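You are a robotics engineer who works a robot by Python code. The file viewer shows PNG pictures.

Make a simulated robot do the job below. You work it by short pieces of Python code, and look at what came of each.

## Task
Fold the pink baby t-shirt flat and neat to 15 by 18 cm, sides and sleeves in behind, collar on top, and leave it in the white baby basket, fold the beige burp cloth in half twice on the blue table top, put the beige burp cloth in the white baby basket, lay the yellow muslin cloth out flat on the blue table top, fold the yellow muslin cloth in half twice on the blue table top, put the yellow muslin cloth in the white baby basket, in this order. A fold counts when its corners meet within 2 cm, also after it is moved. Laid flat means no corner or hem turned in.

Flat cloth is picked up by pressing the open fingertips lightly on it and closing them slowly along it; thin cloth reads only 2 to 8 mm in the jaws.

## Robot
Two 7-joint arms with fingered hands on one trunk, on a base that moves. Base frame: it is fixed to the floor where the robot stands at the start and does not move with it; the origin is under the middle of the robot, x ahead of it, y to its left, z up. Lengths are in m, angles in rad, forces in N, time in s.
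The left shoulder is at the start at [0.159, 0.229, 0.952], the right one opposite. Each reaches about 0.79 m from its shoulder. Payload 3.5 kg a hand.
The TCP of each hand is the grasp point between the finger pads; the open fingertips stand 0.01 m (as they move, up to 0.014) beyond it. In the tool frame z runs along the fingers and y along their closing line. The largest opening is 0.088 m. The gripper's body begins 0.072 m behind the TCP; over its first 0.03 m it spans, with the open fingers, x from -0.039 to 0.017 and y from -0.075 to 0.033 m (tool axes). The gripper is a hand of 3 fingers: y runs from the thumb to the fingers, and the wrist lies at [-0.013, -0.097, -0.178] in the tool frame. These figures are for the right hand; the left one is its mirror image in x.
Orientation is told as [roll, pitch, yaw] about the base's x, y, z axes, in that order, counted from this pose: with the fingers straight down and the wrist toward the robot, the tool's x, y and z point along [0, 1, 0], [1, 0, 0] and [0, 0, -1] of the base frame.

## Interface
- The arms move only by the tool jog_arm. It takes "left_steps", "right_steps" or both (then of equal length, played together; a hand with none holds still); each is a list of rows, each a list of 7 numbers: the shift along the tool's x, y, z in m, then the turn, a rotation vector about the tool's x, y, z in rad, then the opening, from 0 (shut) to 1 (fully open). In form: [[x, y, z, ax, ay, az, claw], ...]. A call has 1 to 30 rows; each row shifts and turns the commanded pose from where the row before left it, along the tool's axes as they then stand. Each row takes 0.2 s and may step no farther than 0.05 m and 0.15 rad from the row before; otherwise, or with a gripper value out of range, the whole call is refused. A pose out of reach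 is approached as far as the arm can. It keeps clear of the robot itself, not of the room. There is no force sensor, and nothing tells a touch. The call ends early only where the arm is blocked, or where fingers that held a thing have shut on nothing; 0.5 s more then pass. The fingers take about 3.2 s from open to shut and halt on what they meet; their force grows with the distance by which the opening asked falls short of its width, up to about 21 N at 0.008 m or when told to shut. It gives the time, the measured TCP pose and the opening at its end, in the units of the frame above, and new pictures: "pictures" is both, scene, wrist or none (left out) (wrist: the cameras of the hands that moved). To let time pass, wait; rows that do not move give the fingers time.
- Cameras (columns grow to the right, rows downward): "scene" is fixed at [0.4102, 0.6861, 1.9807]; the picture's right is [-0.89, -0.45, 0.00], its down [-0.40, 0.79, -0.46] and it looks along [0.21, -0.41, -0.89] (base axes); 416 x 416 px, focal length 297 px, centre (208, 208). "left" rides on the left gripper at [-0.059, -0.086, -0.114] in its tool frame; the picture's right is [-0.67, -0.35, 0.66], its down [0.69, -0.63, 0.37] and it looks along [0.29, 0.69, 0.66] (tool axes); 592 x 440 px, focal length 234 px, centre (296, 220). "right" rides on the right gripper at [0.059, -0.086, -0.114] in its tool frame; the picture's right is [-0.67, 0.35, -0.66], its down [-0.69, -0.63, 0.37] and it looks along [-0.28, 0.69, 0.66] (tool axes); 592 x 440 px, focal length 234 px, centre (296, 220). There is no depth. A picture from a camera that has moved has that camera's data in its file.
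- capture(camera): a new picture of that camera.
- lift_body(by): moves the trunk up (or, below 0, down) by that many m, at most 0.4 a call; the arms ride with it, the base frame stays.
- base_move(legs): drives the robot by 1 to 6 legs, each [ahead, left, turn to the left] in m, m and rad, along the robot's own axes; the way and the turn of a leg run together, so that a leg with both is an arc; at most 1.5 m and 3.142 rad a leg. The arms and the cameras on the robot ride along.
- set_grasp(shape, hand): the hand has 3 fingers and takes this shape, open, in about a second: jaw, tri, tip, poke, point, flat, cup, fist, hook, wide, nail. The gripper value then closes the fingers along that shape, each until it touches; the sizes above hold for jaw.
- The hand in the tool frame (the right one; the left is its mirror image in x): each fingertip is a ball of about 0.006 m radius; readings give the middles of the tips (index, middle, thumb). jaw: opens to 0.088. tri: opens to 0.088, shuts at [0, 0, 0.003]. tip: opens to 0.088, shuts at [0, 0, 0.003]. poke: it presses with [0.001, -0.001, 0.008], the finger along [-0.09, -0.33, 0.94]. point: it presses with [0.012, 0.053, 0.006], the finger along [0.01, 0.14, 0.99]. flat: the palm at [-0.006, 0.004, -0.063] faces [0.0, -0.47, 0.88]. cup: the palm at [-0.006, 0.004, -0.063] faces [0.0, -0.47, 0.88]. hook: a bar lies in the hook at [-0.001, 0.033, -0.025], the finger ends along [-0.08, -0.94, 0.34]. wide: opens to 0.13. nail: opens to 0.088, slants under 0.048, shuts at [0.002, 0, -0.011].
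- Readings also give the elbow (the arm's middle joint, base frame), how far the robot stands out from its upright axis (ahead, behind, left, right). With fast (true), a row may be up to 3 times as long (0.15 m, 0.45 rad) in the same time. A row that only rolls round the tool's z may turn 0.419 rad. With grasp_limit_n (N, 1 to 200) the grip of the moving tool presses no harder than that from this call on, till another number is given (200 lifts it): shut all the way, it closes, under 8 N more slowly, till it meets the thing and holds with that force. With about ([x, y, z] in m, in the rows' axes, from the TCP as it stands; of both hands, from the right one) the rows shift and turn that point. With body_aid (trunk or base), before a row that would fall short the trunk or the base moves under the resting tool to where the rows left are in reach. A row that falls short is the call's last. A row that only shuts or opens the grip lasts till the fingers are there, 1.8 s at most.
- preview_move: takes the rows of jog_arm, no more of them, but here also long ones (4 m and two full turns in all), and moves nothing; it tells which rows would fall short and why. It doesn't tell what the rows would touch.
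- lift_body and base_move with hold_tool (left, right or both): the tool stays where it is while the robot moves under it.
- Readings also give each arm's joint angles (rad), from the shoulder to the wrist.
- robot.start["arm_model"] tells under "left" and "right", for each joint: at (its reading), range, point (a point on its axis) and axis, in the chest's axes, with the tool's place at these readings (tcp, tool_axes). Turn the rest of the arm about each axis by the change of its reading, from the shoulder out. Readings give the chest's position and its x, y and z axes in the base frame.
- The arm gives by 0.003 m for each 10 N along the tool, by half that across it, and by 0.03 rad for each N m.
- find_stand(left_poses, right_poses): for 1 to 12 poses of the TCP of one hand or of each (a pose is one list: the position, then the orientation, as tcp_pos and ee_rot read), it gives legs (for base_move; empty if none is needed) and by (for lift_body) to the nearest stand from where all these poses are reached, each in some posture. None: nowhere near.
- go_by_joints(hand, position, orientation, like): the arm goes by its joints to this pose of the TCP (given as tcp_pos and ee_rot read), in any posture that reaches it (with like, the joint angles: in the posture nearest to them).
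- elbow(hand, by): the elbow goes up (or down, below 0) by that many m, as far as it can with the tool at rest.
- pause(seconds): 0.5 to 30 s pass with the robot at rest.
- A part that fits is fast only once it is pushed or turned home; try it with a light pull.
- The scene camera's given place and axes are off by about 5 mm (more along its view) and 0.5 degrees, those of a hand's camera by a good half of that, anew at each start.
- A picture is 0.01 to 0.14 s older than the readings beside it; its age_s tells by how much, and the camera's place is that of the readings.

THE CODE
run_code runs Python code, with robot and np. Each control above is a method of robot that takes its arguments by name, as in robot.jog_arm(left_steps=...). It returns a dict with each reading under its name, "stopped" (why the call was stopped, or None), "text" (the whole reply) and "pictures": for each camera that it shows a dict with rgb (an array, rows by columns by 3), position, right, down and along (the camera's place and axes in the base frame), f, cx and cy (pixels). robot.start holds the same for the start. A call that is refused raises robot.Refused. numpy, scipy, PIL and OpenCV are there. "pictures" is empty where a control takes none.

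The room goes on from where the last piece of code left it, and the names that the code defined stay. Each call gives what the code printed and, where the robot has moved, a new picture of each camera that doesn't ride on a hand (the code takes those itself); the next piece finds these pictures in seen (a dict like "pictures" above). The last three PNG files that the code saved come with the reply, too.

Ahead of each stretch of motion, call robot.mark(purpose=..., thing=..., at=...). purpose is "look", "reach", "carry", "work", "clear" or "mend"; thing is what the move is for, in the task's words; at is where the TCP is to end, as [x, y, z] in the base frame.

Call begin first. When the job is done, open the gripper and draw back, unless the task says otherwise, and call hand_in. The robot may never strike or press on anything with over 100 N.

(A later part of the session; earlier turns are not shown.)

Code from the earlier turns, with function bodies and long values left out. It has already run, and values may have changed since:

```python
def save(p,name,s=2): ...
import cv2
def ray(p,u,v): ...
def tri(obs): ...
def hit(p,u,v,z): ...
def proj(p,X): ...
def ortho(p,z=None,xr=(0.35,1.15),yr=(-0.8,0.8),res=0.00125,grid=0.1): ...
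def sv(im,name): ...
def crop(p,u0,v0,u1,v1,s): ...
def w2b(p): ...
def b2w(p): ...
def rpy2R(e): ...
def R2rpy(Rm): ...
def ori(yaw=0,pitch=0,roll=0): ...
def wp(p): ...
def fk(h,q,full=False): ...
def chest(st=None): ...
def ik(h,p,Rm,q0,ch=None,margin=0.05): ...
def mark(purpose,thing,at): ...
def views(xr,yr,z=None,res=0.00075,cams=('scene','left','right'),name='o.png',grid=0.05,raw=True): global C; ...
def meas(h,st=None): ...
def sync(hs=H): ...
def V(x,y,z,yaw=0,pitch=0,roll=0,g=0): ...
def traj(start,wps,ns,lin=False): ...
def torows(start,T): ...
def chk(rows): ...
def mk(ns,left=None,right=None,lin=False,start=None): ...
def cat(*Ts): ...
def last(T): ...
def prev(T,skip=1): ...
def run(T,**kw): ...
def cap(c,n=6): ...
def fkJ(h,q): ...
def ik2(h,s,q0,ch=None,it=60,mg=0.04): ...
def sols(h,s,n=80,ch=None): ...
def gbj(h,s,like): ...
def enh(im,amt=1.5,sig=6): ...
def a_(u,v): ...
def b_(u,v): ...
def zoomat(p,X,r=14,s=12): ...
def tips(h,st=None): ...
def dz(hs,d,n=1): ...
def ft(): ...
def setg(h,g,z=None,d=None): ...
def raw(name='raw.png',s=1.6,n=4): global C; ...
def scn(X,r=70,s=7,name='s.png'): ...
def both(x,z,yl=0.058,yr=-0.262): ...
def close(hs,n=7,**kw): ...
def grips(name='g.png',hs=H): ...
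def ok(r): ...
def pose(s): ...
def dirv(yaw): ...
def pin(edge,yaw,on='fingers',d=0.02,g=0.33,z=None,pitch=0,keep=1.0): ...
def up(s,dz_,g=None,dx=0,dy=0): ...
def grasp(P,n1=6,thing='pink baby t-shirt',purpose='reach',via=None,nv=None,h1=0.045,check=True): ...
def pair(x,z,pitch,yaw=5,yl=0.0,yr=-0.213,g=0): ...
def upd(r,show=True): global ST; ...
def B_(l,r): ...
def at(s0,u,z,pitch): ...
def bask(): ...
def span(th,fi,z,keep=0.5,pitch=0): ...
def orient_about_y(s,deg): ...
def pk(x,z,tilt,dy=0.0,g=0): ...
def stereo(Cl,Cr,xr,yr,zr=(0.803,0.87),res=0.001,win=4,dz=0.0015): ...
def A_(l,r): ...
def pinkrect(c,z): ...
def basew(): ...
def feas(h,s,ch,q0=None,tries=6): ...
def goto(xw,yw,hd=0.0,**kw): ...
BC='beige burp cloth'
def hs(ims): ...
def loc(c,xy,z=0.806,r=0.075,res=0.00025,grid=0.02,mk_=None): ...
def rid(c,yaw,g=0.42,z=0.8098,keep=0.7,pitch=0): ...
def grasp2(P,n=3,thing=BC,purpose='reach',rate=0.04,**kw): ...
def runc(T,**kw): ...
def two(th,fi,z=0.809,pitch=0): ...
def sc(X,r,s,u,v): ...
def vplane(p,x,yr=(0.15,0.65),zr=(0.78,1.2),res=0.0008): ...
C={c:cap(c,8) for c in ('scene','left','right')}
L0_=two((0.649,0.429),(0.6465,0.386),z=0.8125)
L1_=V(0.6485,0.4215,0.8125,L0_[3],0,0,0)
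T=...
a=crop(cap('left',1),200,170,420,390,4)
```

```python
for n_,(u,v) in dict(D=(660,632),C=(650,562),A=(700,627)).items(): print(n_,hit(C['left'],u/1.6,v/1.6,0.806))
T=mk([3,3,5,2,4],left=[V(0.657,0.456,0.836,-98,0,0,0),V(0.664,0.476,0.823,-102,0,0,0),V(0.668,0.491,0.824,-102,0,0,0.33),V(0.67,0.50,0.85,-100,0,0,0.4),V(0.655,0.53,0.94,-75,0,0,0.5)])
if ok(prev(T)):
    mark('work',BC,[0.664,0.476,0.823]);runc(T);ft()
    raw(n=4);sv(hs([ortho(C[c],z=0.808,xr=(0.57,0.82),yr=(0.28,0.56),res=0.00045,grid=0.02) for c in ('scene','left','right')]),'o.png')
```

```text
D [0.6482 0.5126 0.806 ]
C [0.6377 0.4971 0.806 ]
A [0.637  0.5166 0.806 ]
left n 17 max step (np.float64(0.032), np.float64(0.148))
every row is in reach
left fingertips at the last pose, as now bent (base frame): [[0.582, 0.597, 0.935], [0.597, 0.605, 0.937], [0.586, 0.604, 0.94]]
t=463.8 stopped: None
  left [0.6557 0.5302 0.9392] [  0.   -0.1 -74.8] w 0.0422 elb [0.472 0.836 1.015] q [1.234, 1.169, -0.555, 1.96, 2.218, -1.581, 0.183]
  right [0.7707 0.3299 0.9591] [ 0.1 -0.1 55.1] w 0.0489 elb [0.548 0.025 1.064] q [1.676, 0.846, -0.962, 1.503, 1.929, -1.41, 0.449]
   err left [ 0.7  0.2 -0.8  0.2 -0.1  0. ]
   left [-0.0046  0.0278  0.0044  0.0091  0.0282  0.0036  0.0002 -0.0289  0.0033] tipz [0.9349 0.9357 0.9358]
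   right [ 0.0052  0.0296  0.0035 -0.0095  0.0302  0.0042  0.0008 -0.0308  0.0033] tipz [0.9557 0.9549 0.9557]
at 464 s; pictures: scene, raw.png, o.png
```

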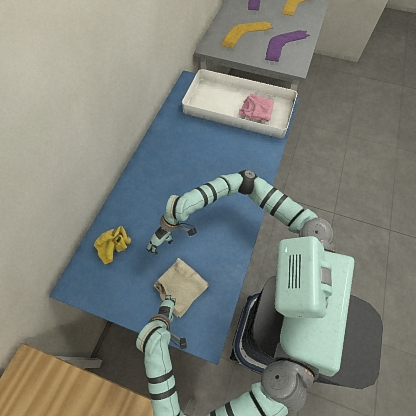

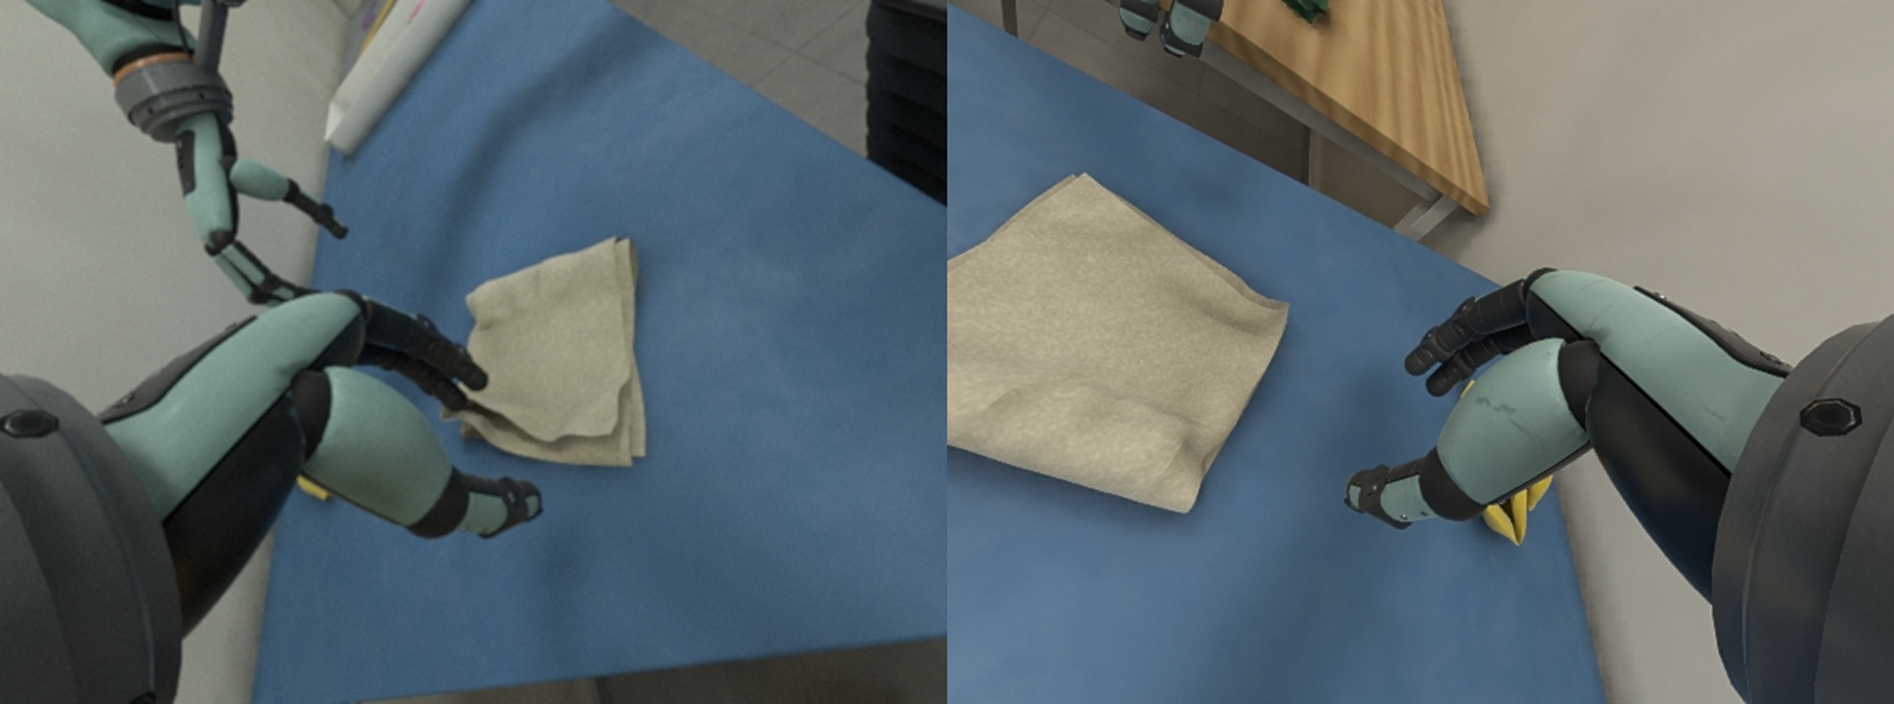

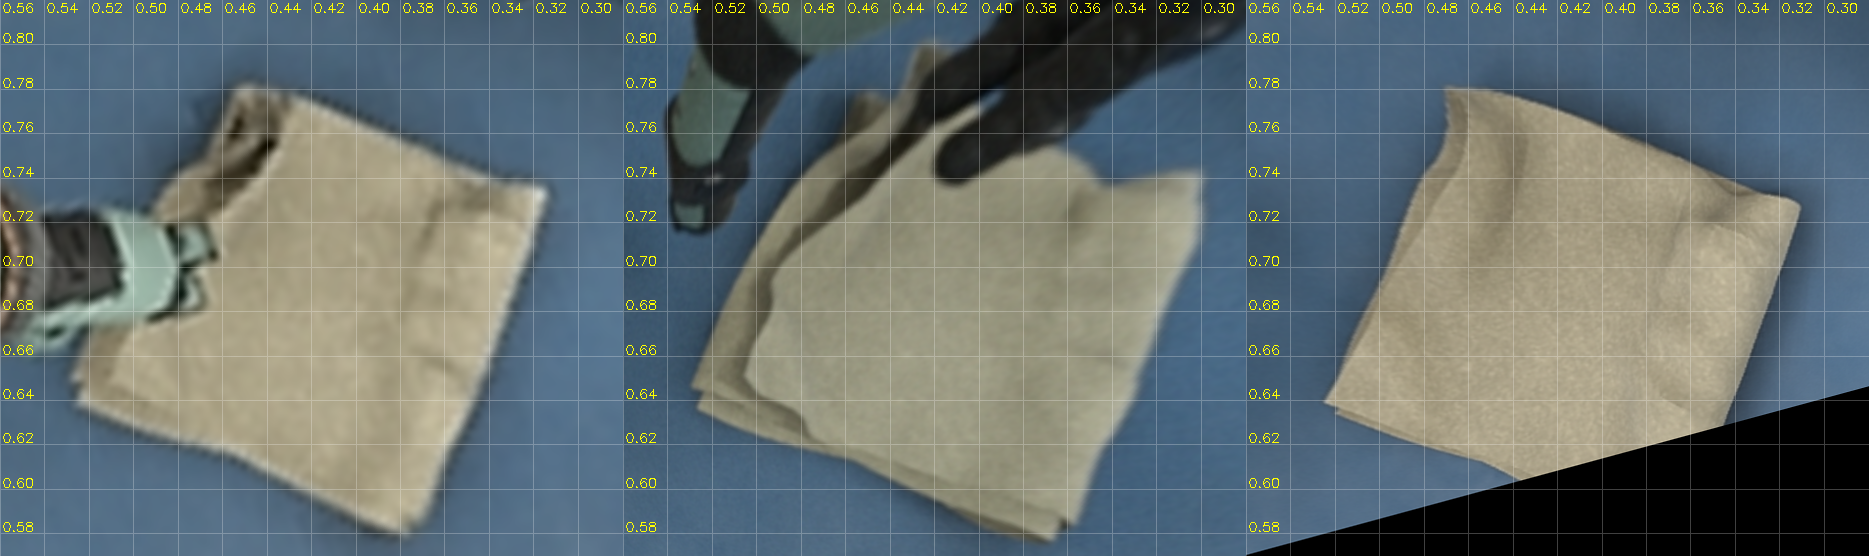

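```python
C={c:cap(c,10) for c in ('scene','left','right')}
sv(hs([enh(crop(C['left'],330,220,420,310,10)),enh(crop(C['right'],40,90,130,180,10))]),'g.png')
```

```text
at 464 s; pictures: g.png
```

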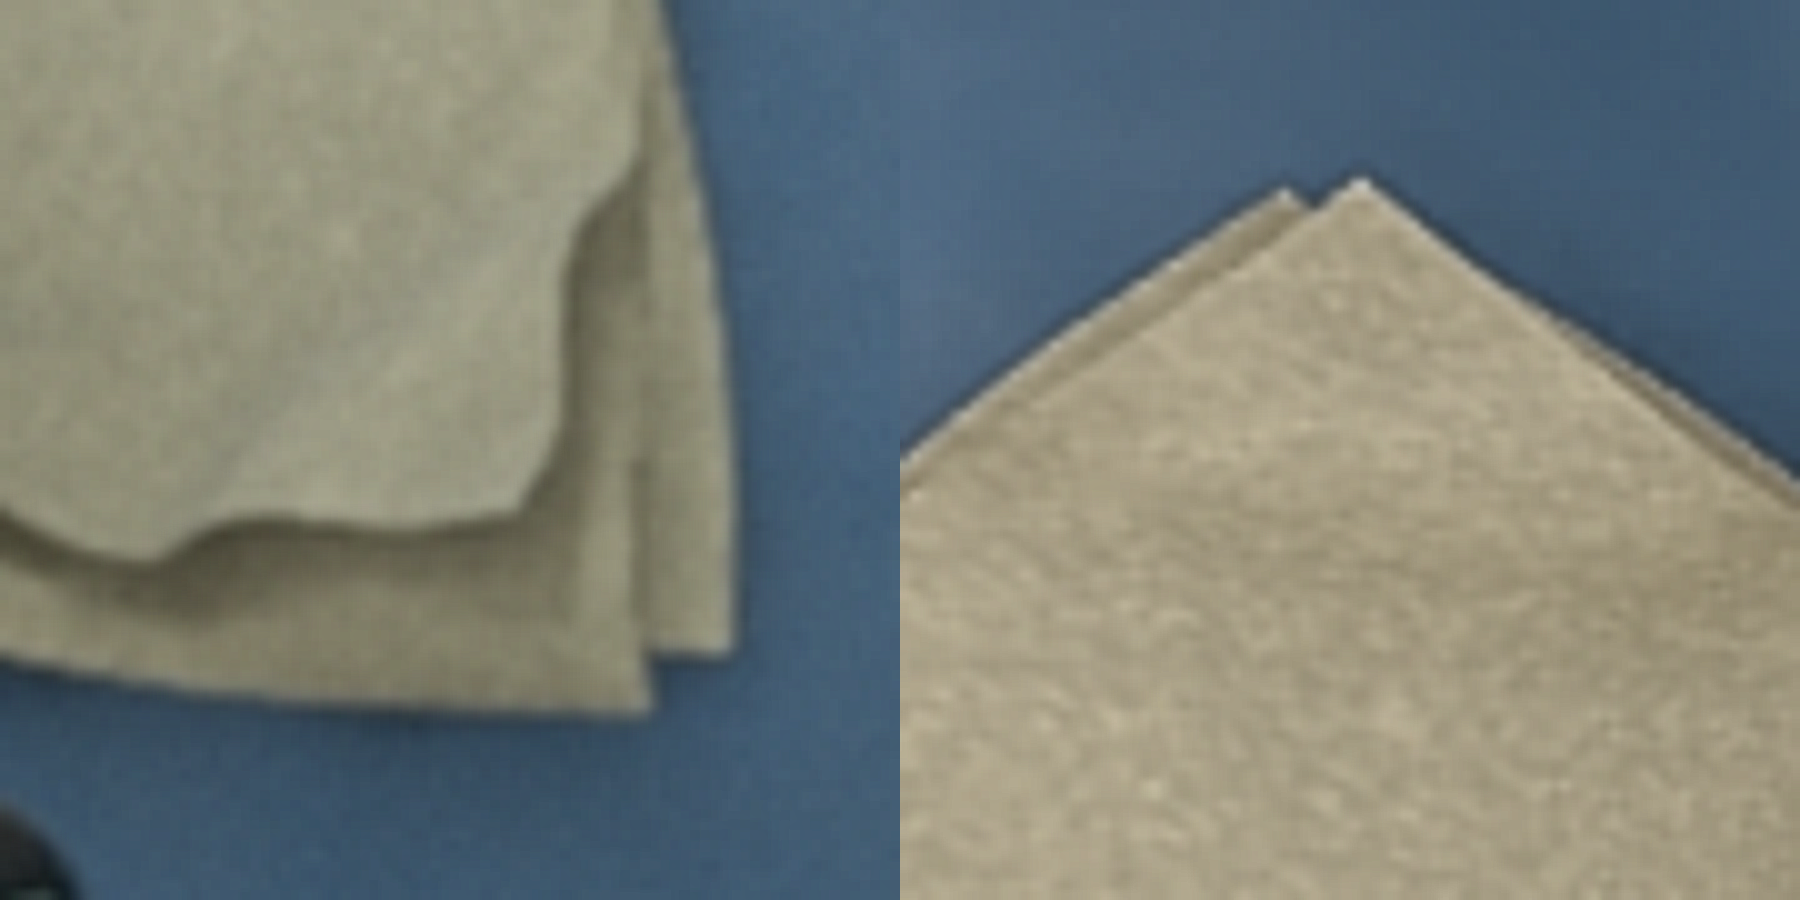

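```python
Bp,e=tri([(C['left'],382,271.2),(C['right'],86.2,107.8)]);print('B',Bp,e)
print('A tri',tri([(C['left'],403.3,285.5),(C['right'],78.5,109)]))
K={'A':hit(C['left'],403.3,285.5,0.804),'D':hit(C['left'],395,291.2,0.808),'C':hit(C['left'],394.2,266.5,0.806),'B':Bp}
def dists(K):
    print({k:v.round(4) for k,v in K.items()})
    print({a+b:(round(100*np.linalg.norm(K[a]-K[b]),2),round(100*np.linalg.norm((K[a]-K[b])[:2]),2)) for i,a in enumerate(K) for b in list(K)[i+1:]})
dists(K)
```

```text
B [0.6433 0.5115 0.8248] [0.0022, 0.0022]
A tri (array([0.6354, 0.5252, 0.8028]), [0.0022, 0.0022])
{'A': array([0.6372, 0.5262, 0.804 ]), 'D': array([0.646 , 0.5295, 0.808 ]), 'C': array([0.6372, 0.5057, 0.806 ]), 'B': array([0.6433, 0.5115, 0.8248])}
{'AD': (np.float64(1.02), np.float64(0.94)), 'AC': (np.float64(2.06), np.float64(2.05)), 'AB': (np.float64(2.62), np.float64(1.59)), 'DC': (np.float64(2.55), np.float64(2.55)), 'DB': (np.float64(2.48), np.float64(1.83)), 'CB': (np.float64(2.06), np.float64(0.84))}
at 464 s; pictures: none, as the robot has not moved
```

```python
sv(hs([enh(crop(C['left'],265,215,415,305,8))]),'g.png')
sv(enh(crop(C['right'],0,95,230,335,4)),'raw.png');scn([0.69,0.45,0.81],r=32,s=14)
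```

```text
at 464 s; pictures: g.png, raw.png, s.png
```

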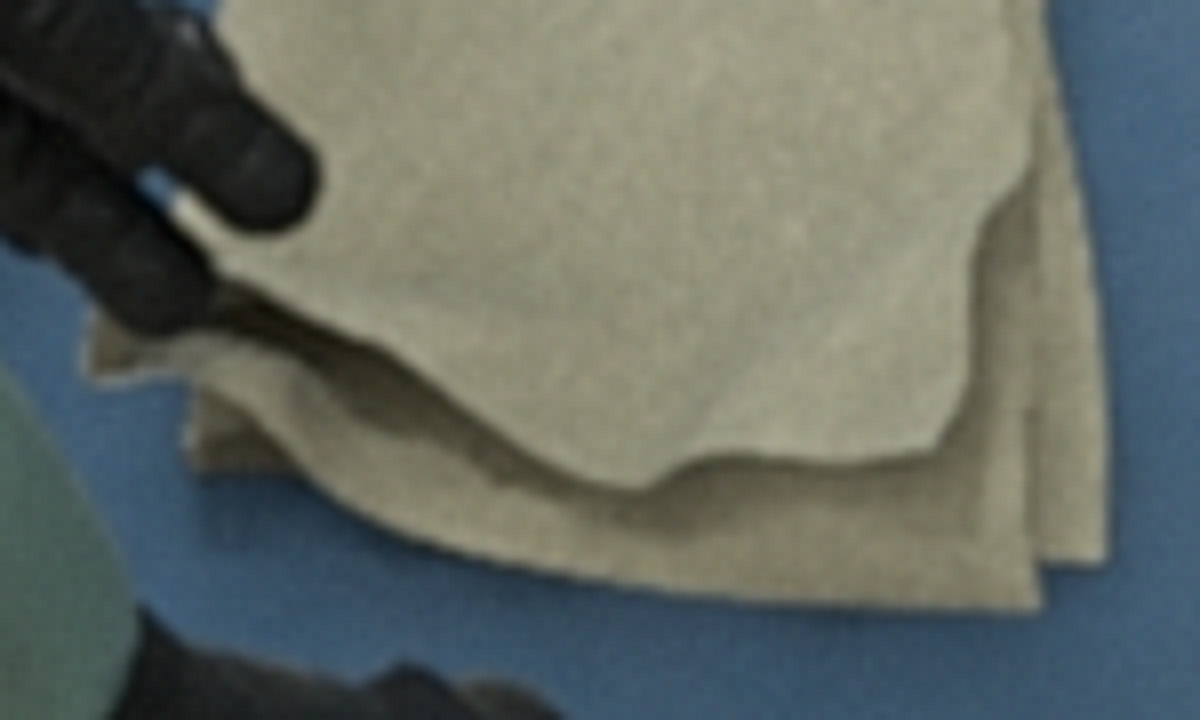

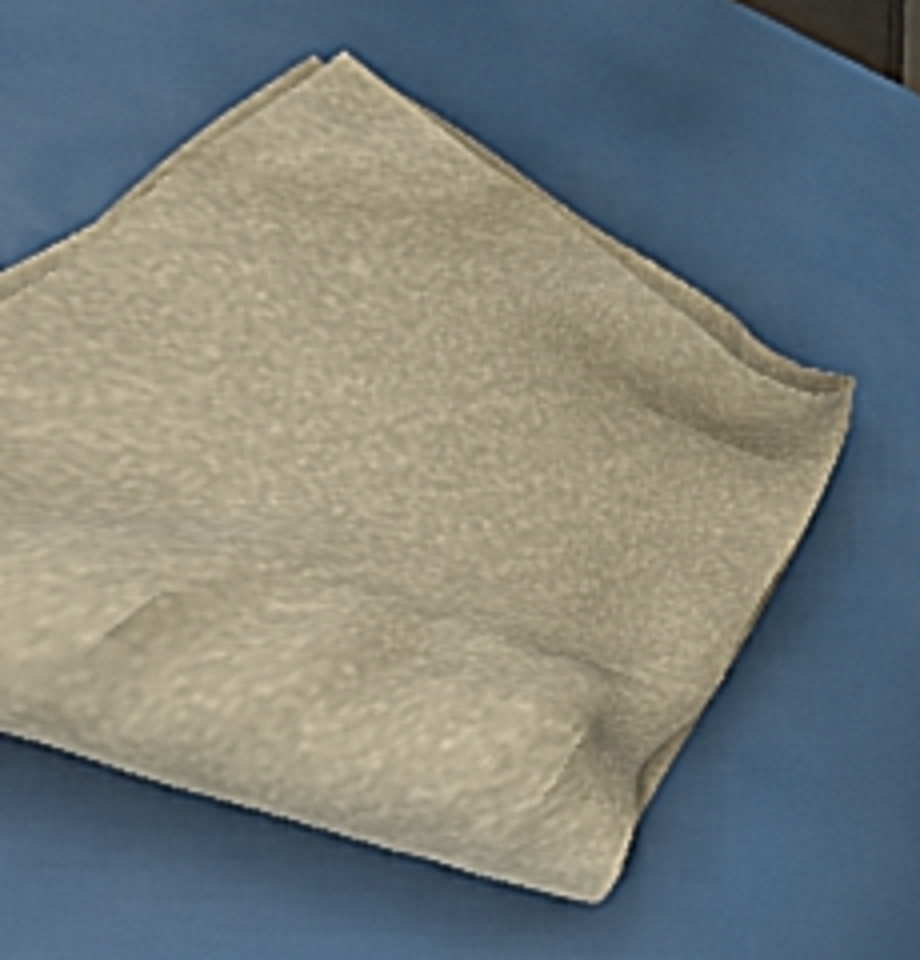

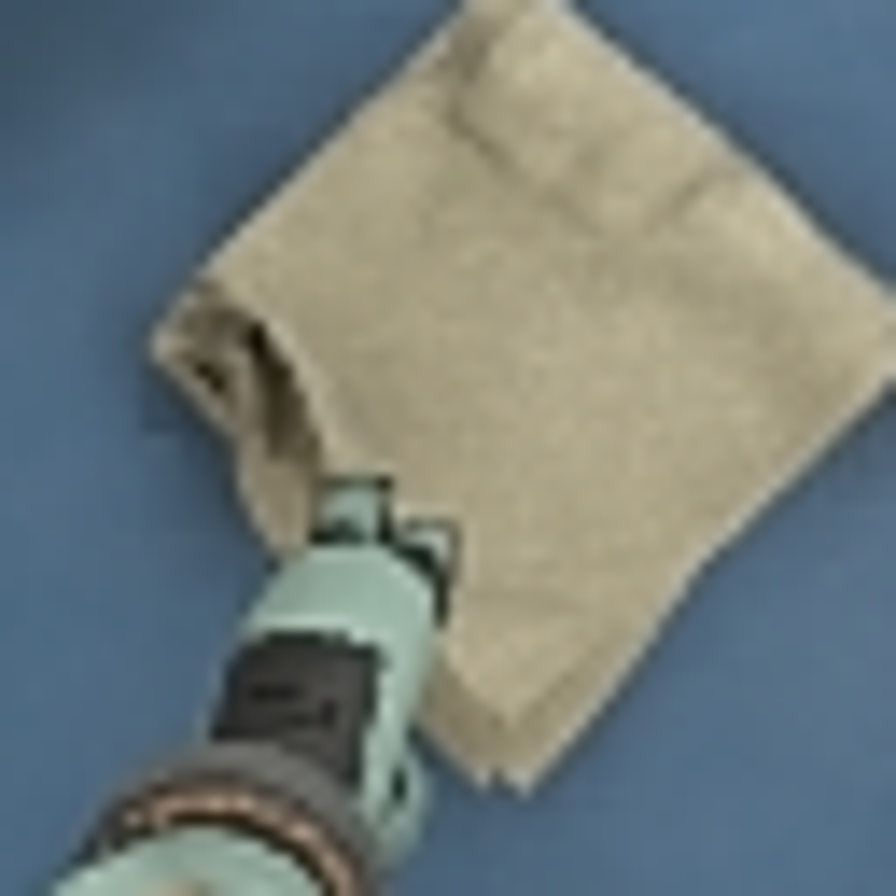

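```python
def beige(im):
    im=im.astype(int);return (im[...,0]-im[...,2]>5)
xs_=[0.655,0.67,0.685,0.70,0.715,0.73,0.745,0.76]
res={}
for z in np.arange(0.802,0.836,0.002):
    row=[]
    for x in xs_:
        ys=np.arange(0.56,0.42,-0.0002);Pp=np.c_[np.full_like(ys,x),ys,np.full_like(ys,z)];o=[]
        for c in ('left','right'):
            uv=proj(C[c],Pp).astype(np.float32);v=cv2.remap(C[c]['rgb'],uv[None,:,0]-0.5,uv[None,:,1]-0.5,cv2.INTER_LINEAR)[0].astype(int)
            m=(v[:,0]-v[:,2]>-12)&(v.sum(1)>250);k=np.convolve(m,np.ones(15),'valid')>=15
            o.append(ys[np.argmax(k)])
        row.append((o[0],o[0]-o[1]))
    print('%.3f'%z,' '.join('%.3f/%+.1f'%(a,1000*b) for a,b in row))
```

```text
0.802 0.525/+3.0 0.519/+2.2 0.513/+4.0 0.506/+3.6 0.497/+0.6 0.488/-3.0 0.476/-7.2 0.457/-18.2
0.804 0.526/+5.0 0.519/+4.0 0.513/+5.8 0.506/+5.6 0.497/+2.2 0.488/-1.6 0.476/-5.6 0.456/-17.8
0.806 0.526/+6.8 0.520/+6.0 0.514/+7.6 0.506/+7.4 0.498/+4.0 0.488/+0.0 0.476/-4.2 0.455/-17.0
0.808 0.526/+8.8 0.520/+8.2 0.514/+9.4 0.506/+9.2 0.498/+5.6 0.488/+1.6 0.475/-2.8 0.454/-16.0
0.810 0.527/+10.8 0.520/+10.0 0.514/+11.2 0.507/+11.0 0.498/+7.2 0.488/+3.0 0.475/-1.2 0.453/-15.8
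0.812 0.527/+12.8 0.521/+12.0 0.514/+13.0 0.507/+12.8 0.498/+9.0 0.488/+5.0 0.474/+0.2 0.452/-15.0
0.814 0.527/+14.8 0.521/+14.0 0.515/+15.2 0.507/+14.4 0.498/+11.0 0.488/+6.6 0.473/+1.0 0.452/-13.8
0.816 0.528/+16.6 0.521/+15.8 0.515/+16.8 0.507/+16.2 0.498/+12.8 0.488/+8.2 0.473/+2.0 0.452/-12.6
0.818 0.528/+18.6 0.522/+17.8 0.515/+19.0 0.507/+18.0 0.498/+14.4 0.488/+9.6 0.471/+2.6 0.452/-11.2
0.820 0.528/+20.6 0.522/+20.0 0.516/+21.0 0.507/+20.0 0.498/+16.0 0.488/+11.0 0.470/+3.0 0.451/-10.4
0.822 0.529/+22.6 0.522/+21.8 0.516/+22.8 0.508/+21.8 0.499/+17.6 0.487/+12.4 0.469/+3.4 0.451/-9.0
0.824 0.529/+24.6 0.523/+23.8 0.516/+24.6 0.508/+23.4 0.499/+19.4 0.487/+14.0 0.468/+4.2 0.452/-7.2
0.826 0.529/+26.4 0.523/+25.8 0.516/+26.4 0.508/+25.0 0.499/+21.0 0.487/+15.2 0.467/+4.8 0.460/+1.8
0.828 0.530/+28.4 0.523/+27.6 0.516/+28.4 0.508/+26.8 0.499/+22.8 0.487/+16.6 0.466/+5.8 0.463/+6.2
0.830 0.530/+30.4 0.524/+29.6 0.517/+30.2 0.508/+28.6 0.499/+24.4 0.486/+18.0 0.465/+6.4 0.450/-4.6
0.832 0.530/+32.4 0.524/+31.8 0.517/+32.0 0.508/+30.4 0.499/+25.8 0.486/+19.0 0.464/+7.4 0.451/-3.2
0.834 0.530/+34.2 0.524/+33.8 0.517/+33.8 0.508/+32.2 0.499/+27.4 0.485/+20.0 0.464/+8.8 0.451/-1.2
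at 464 s; pictures: none, as the robot has not moved
```

```python
R0_=two((0.7325,0.435),(0.751,0.486),z=0.818,pitch=-8);R1_=V(0.735,0.442,0.8155,R0_[3],-8,0,0)
print(R0_)
T=mk([6,3,2],right=[up(R0_,0.05),up(R0_,0.014),R0_],left=[V(0.635,0.545,0.94,-85,0,0,0.42)]*3)
if ok(prev(T)):
    mark('mend',BC,R1_[:3]);run(T);ft();raw(n=2)
```

```text
[ 0.7418  0.4605  0.818  70.062  -8.      0.      0.4801]
left n 11 max step (np.float64(0.006), np.float64(0.042))
right n 11 max step (np.float64(0.038), np.float64(0.072))
every row is in reach
left fingertips at the last pose, as now bent (base frame): [[0.565, 0.59, 0.935], [0.579, 0.593, 0.935], [0.558, 0.647, 0.936]]
right fingertips at the last pose, as now bent (base frame): [[0.682, 0.579, 0.817], [0.696, 0.575, 0.817], [0.674, 0.518, 0.81]]
t=466.9 stopped: None
  left [0.6357 0.5447 0.939 ] [ -0.2   0.1 -85.1] w 0.0363 elb [0.463 0.845 1.014] q [1.197, 1.199, -0.52, 1.962, 2.374, -1.653, 0.017]
  right [0.7425 0.4602 0.8176] [-0.1 -8.1 70.1] w 0.042 elb [0.554 0.1   0.958] q [1.438, 0.496, -0.991, 1.396, 1.604, -1.066, 0.129]
   err left [ 0.7 -0.3 -1.  -0.1  0.1 -0.2]
   err right [ 0.8 -0.3 -0.4  0.  -0.1 -0.1]
   left [-0.0052  0.0245  0.0029  0.0093  0.0244  0.0029 -0.0006 -0.0251  0.0027] tipz [0.9361 0.936  0.9364]
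   right [ 0.0051  0.0268  0.0044 -0.0089  0.0275  0.0041  0.0002 -0.0271  0.0035] tipz [0.817  0.8174 0.8103]
at 467 s; pictures: scene, raw.png
```

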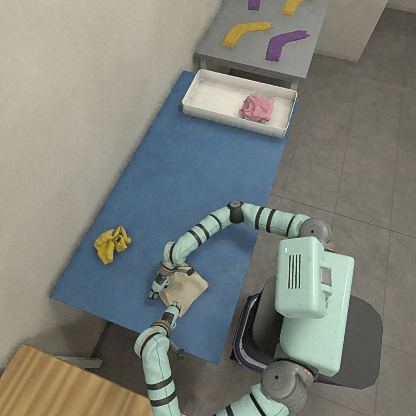

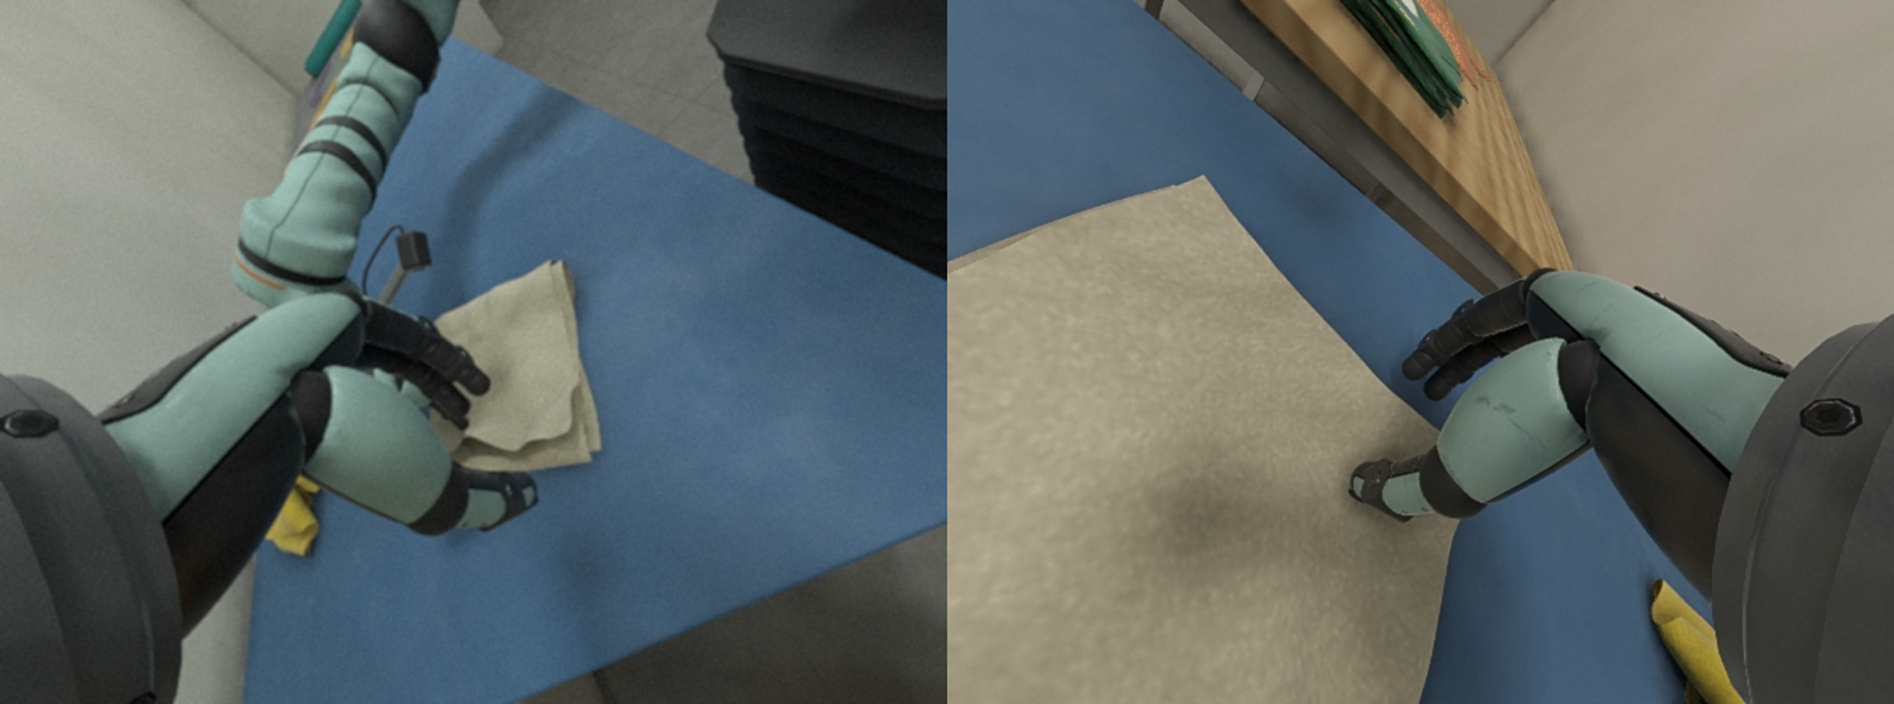

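```python
Ra=R0_.copy();Ra[4]=-3;Ra[2]=0.815;R1_=V(0.735,0.442,0.8145,R0_[3],-3,0,0)
runc(mk([1,10,2],right=[Ra,R1_,R1_],lin=True));ft()
a=crop(cap('right',1),170,170,390,390,4)
runc(mk([4],right=[V(0.733,0.432,0.85,70,0,0,0)]));ft()
sv(np.hstack([a,crop(cap('right',2),170,170,390,390,4)]),'g.png');raw(n=2)
```

```text
t=469.9 stopped: None
  left [0.6356 0.5447 0.939 ] [ -0.2   0.1 -85. ] w 0.0363 elb [0.463 0.845 1.014] q [1.197, 1.199, -0.52, 1.962, 2.374, -1.653, 0.017]
  right [0.7358 0.4411 0.8145] [ 0.  -3.  70.1] w 0.0046 elb [0.556 0.093 0.968] q [1.463, 0.531, -1.021, 1.422, 1.651, -1.155, 0.182]
   err right [ 0.8 -0.9  0.   0.   0.   0. ]
   left [-0.0052  0.0245  0.0029  0.0093  0.0244  0.0029 -0.0006 -0.0251  0.0027] tipz [0.9361 0.936  0.9364]
   right [ 0.0103  0.0064  0.003  -0.009   0.009   0.0029  0.0038 -0.003   0.    ] tipz [0.8118 0.8121 0.8143]
t=471.2 stopped: None
  left [0.6357 0.5447 0.9389] [ -0.3   0.1 -85. ] w 0.0363 elb [0.463 0.845 1.014] q [1.197, 1.199, -0.52, 1.962, 2.374, -1.653, 0.017]
  right [0.7332 0.4317 0.8504] [ 0.2  0.2 70.1] w 0.0042 elb [0.562 0.091 0.996] q [1.546, 0.565, -1.023, 1.442, 1.754, -1.269, 0.253]
   err right [ 0.2 -0.3  0.4  0.1  0.2  0.2]
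   left [-0.0052  0.0245  0.0029  0.0093  0.0244  0.0029 -0.0006 -0.0251  0.0027] tipz [0.936  0.9359 0.9363]
   right [ 0.0103  0.0064  0.003  -0.0086  0.0081  0.0028  0.0038 -0.003   0.    ] tipz [0.8474 0.8475 0.8504]
at 471 s; pictures: scene, g.png, raw.png
```

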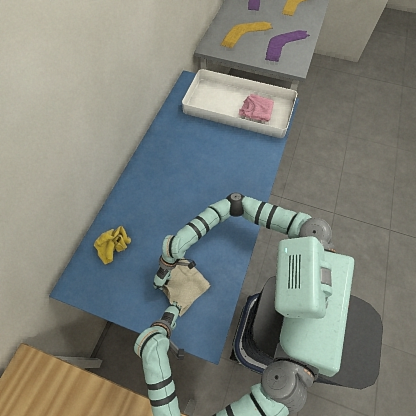

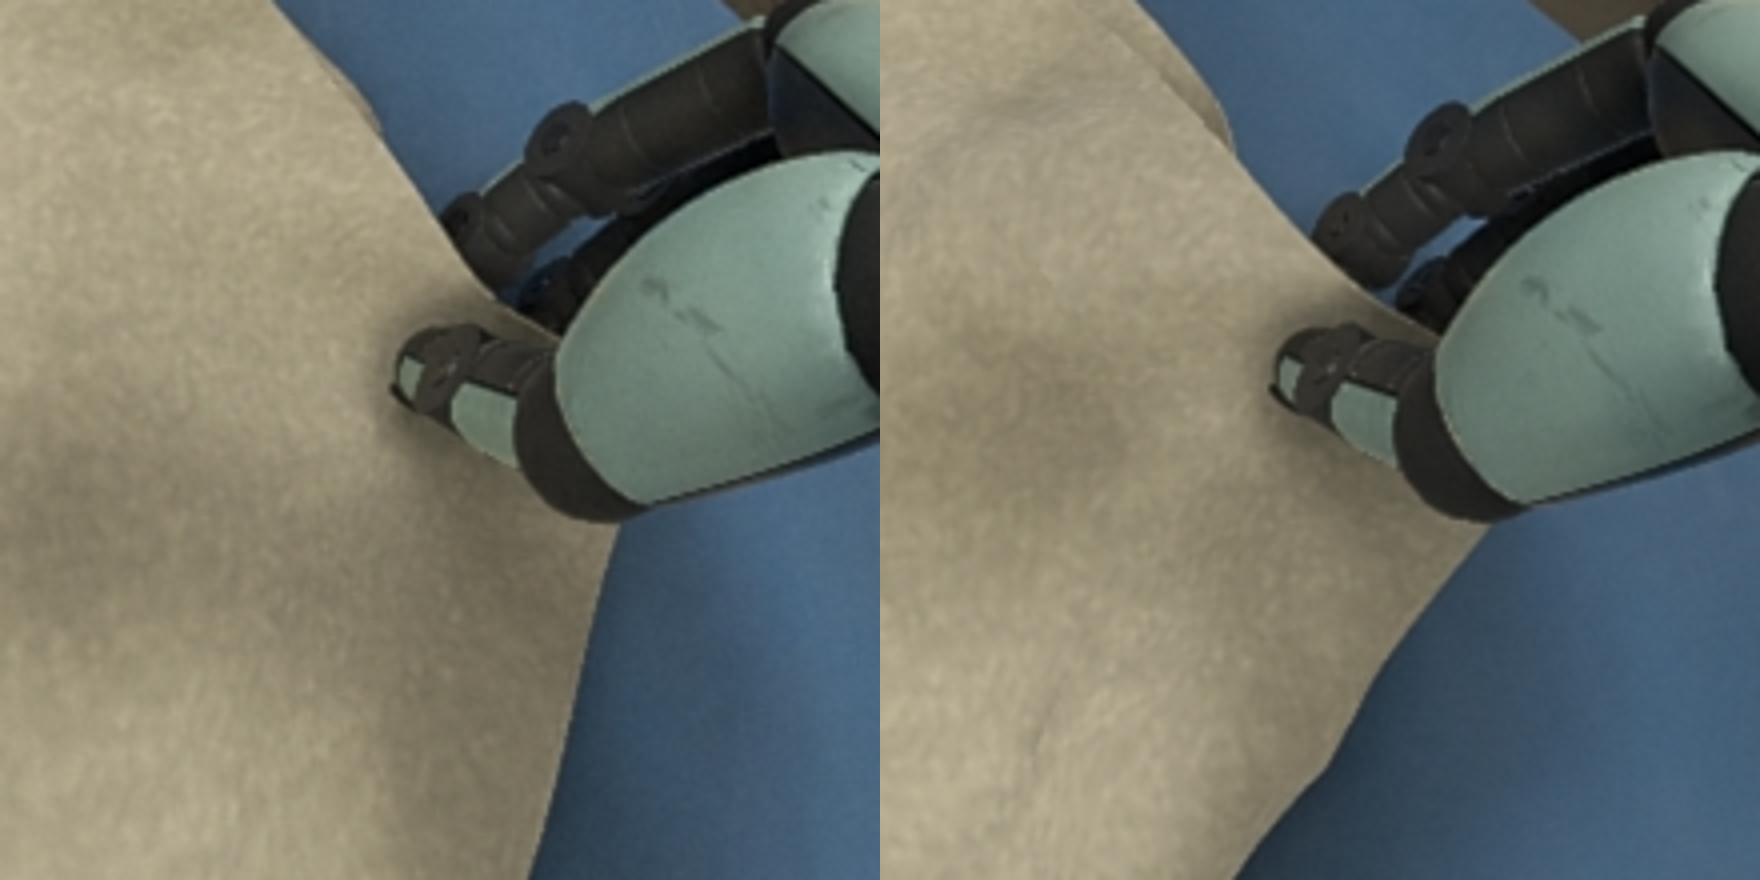

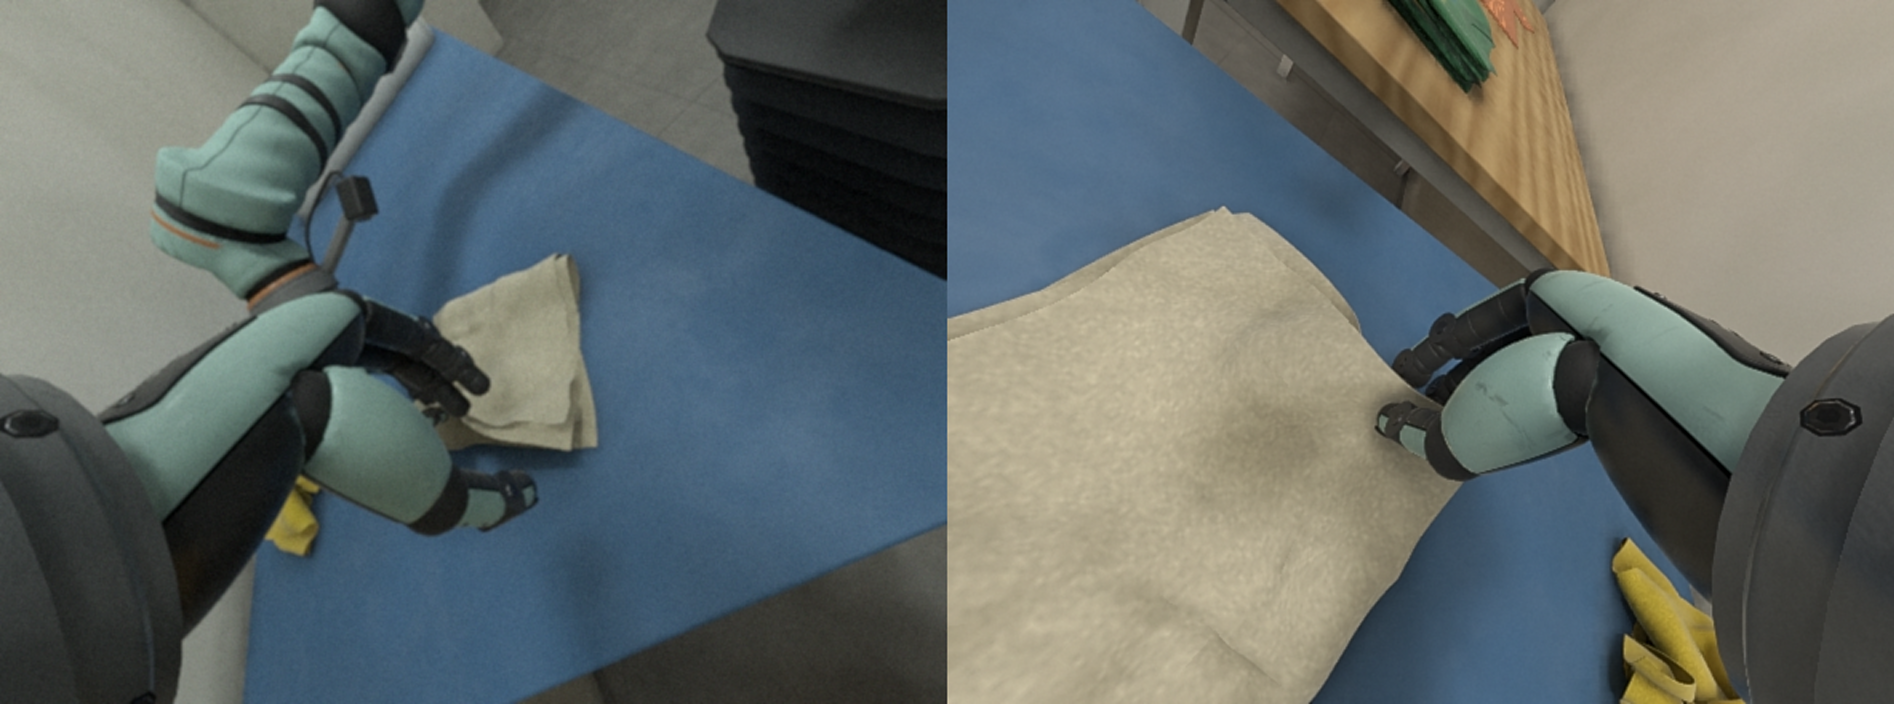

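```python
T=mk([3,4],right=[V(0.72,0.403,0.89,70,0,0,0),V(0.697,0.338,0.926,70,0,0,0)])
if ok(prev(T)):
    mark('mend',BC,[0.697,0.338,0.926]);runc(T);ft()
    raw(n=4);sv(hs([ortho(C[c],z=0.806,xr=(0.55,0.82),yr=(0.28,0.56),res=0.00045,grid=0.02) for c in ('scene','left','right')]),'o.png')
```

```text
right n 7 max step (np.float64(0.026), np.float64(0.0))
every row is in reach
right fingertips at the last pose, as now bent (base frame): [[0.643, 0.43, 0.923], [0.661, 0.426, 0.923], [0.646, 0.419, 0.926]]
t=473.2 stopped: None
  left [0.6357 0.5442 0.939 ] [ -0.3   0.2 -85.1] w 0.0363 elb [0.463 0.845 1.014] q [1.201, 1.201, -0.52, 1.962, 2.375, -1.655, 0.019]
  right [0.6978 0.3369 0.9265] [ 0.2  0.1 70.1] w 0.0042 elb [ 0.535 -0.003  1.043] q [1.571, 0.922, -0.948, 1.765, 1.988, -1.367, 0.321]
   err right [ 0.8 -1.1  0.5  0.1  0.1  0.2]
   left [-0.0052  0.0245  0.0029  0.0093  0.0244  0.0029 -0.0006 -0.0251  0.0027] tipz [0.936  0.936  0.9364]
   right [ 0.0103  0.0064  0.003  -0.0086  0.0081  0.0028  0.0038 -0.003   0.    ] tipz [0.9235 0.9236 0.9265]
at 473 s; pictures: scene, raw.png, o.png
```

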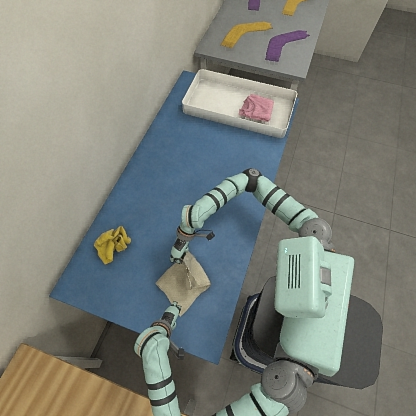

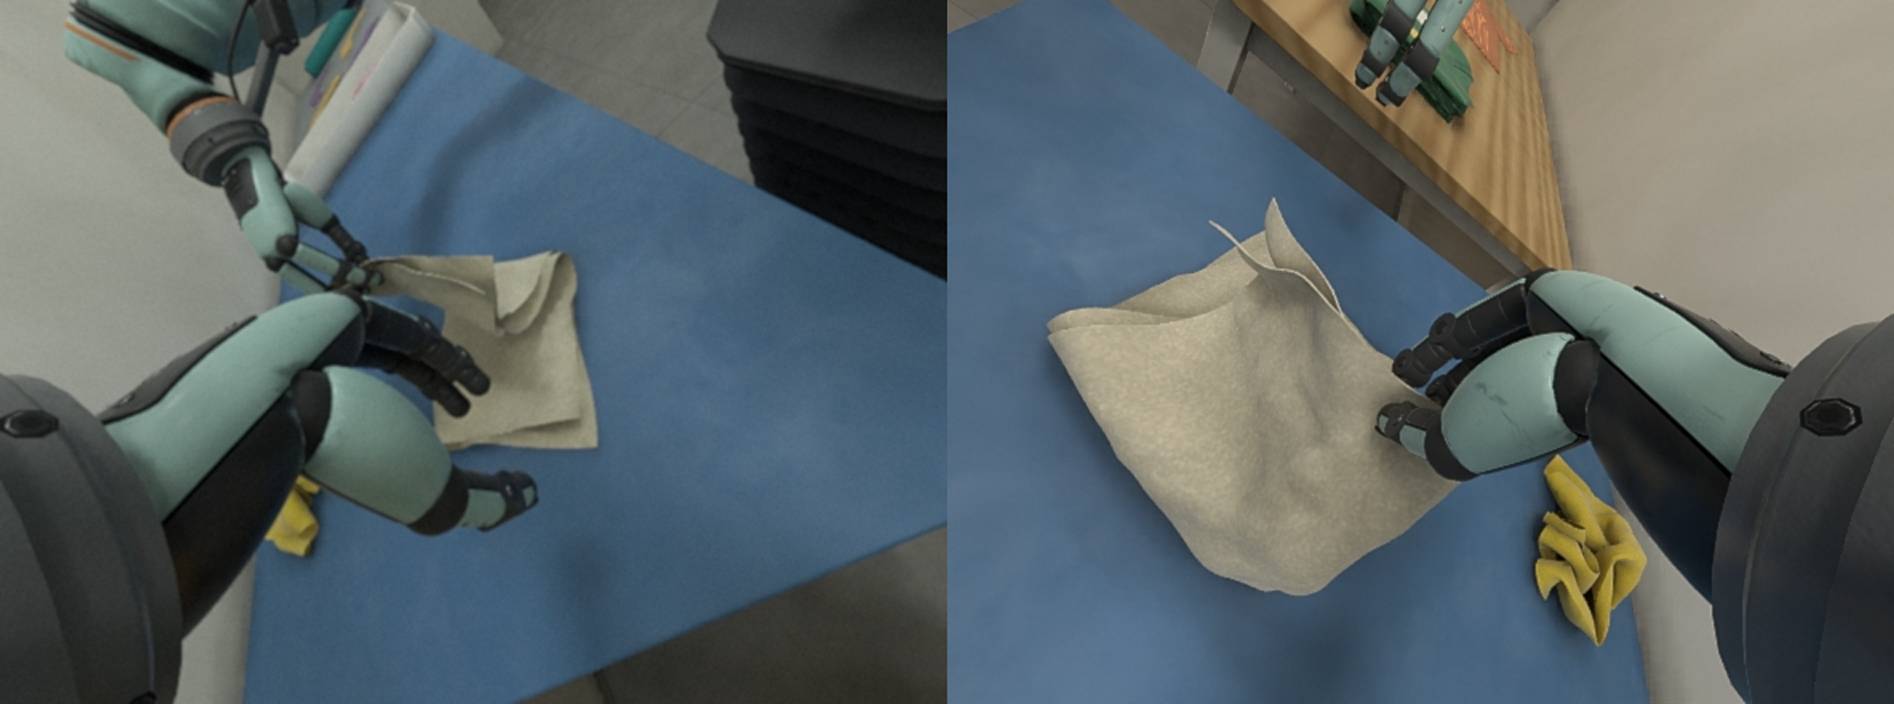

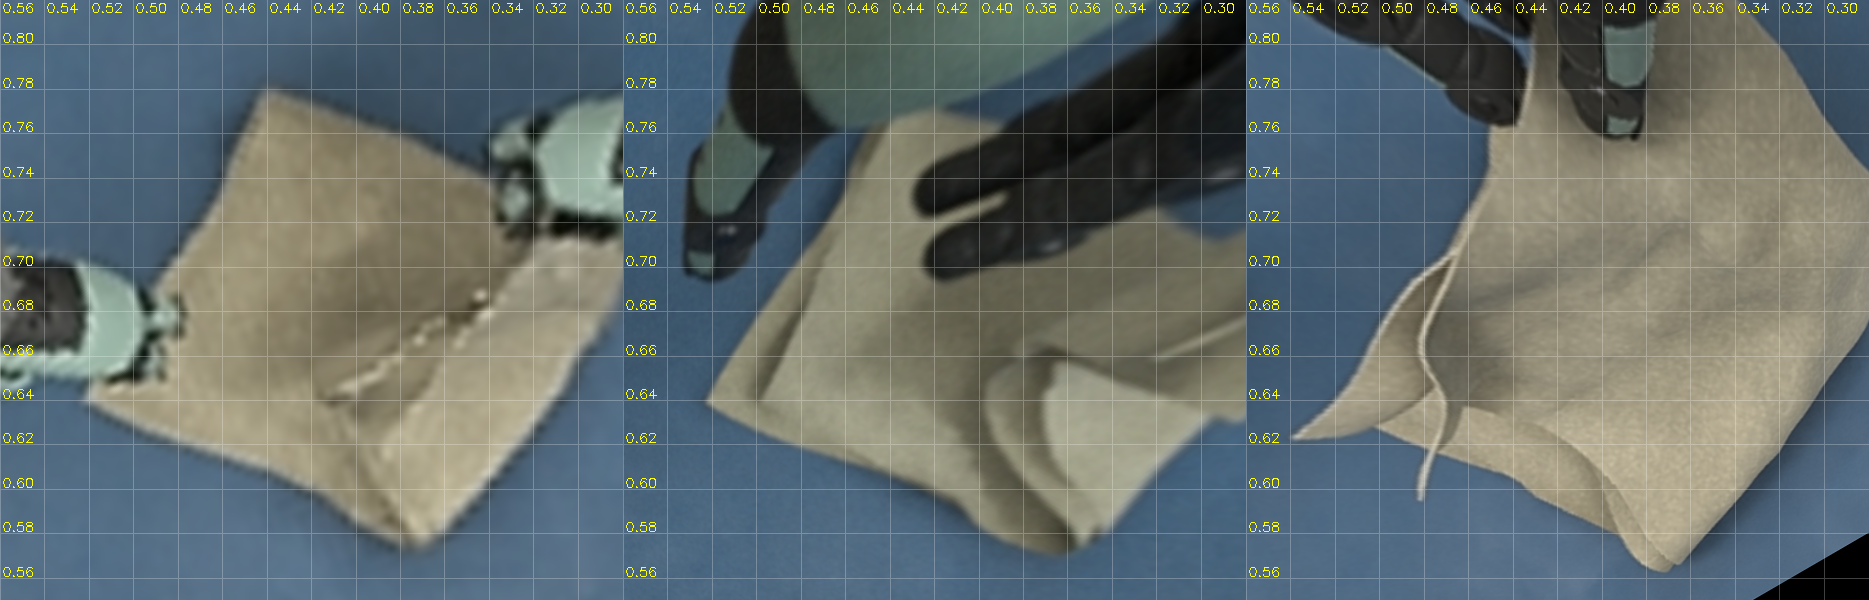

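```python
Cp=dict(C)
L0_=two((0.665,0.505),(0.652,0.462),z=0.8125);print(L0_)
T=mk([6],left=[up(L0_,0.03)])
if ok(prev(T)):
    mark('mend',BC,L0_[:3]);run(T)
    C={c:cap(c,6) for c in ('scene','left','right')}
    sv(hs([enh(crop(Cp['left'],270,215,390,305,7)),enh(crop(C['left'],230,230,430,400,4))]),'g.png')
    sv(hs([ortho(p,z=0.806,xr=(0.61,0.75),yr=(0.44,0.54),res=0.00022,grid=0.02) for p in (Cp['left'],C['left'])]),'o.png')
```

```text
[   0.6585    0.4835    0.8125 -106.8214    0.        0.        0.3741]
left n 6 max step (np.float64(0.028), np.float64(0.092))
every row is in reach
left fingertips at the last pose, as now bent (base frame): [[0.586, 0.537, 0.839], [0.6, 0.536, 0.839], [0.599, 0.585, 0.839]]
t=475.6 stopped: None
  left [0.6594 0.483  0.8419] [  -0.1   -0.1 -106.6] w 0.0336 elb [0.505 0.774 0.945] q [1.175, 0.852, -0.649, 1.712, 2.292, -1.785, -0.333]
  right [0.6979 0.3366 0.9263] [ 0.2  0.1 70.1] w 0.0042 elb [ 0.535 -0.003  1.043] q [1.567, 0.92, -0.949, 1.765, 1.986, -1.365, 0.321]
   err left [ 0.9 -0.5 -0.6  0.2 -0.1 -0.1]
at 476 s; pictures: scene, g.png, o.png
```

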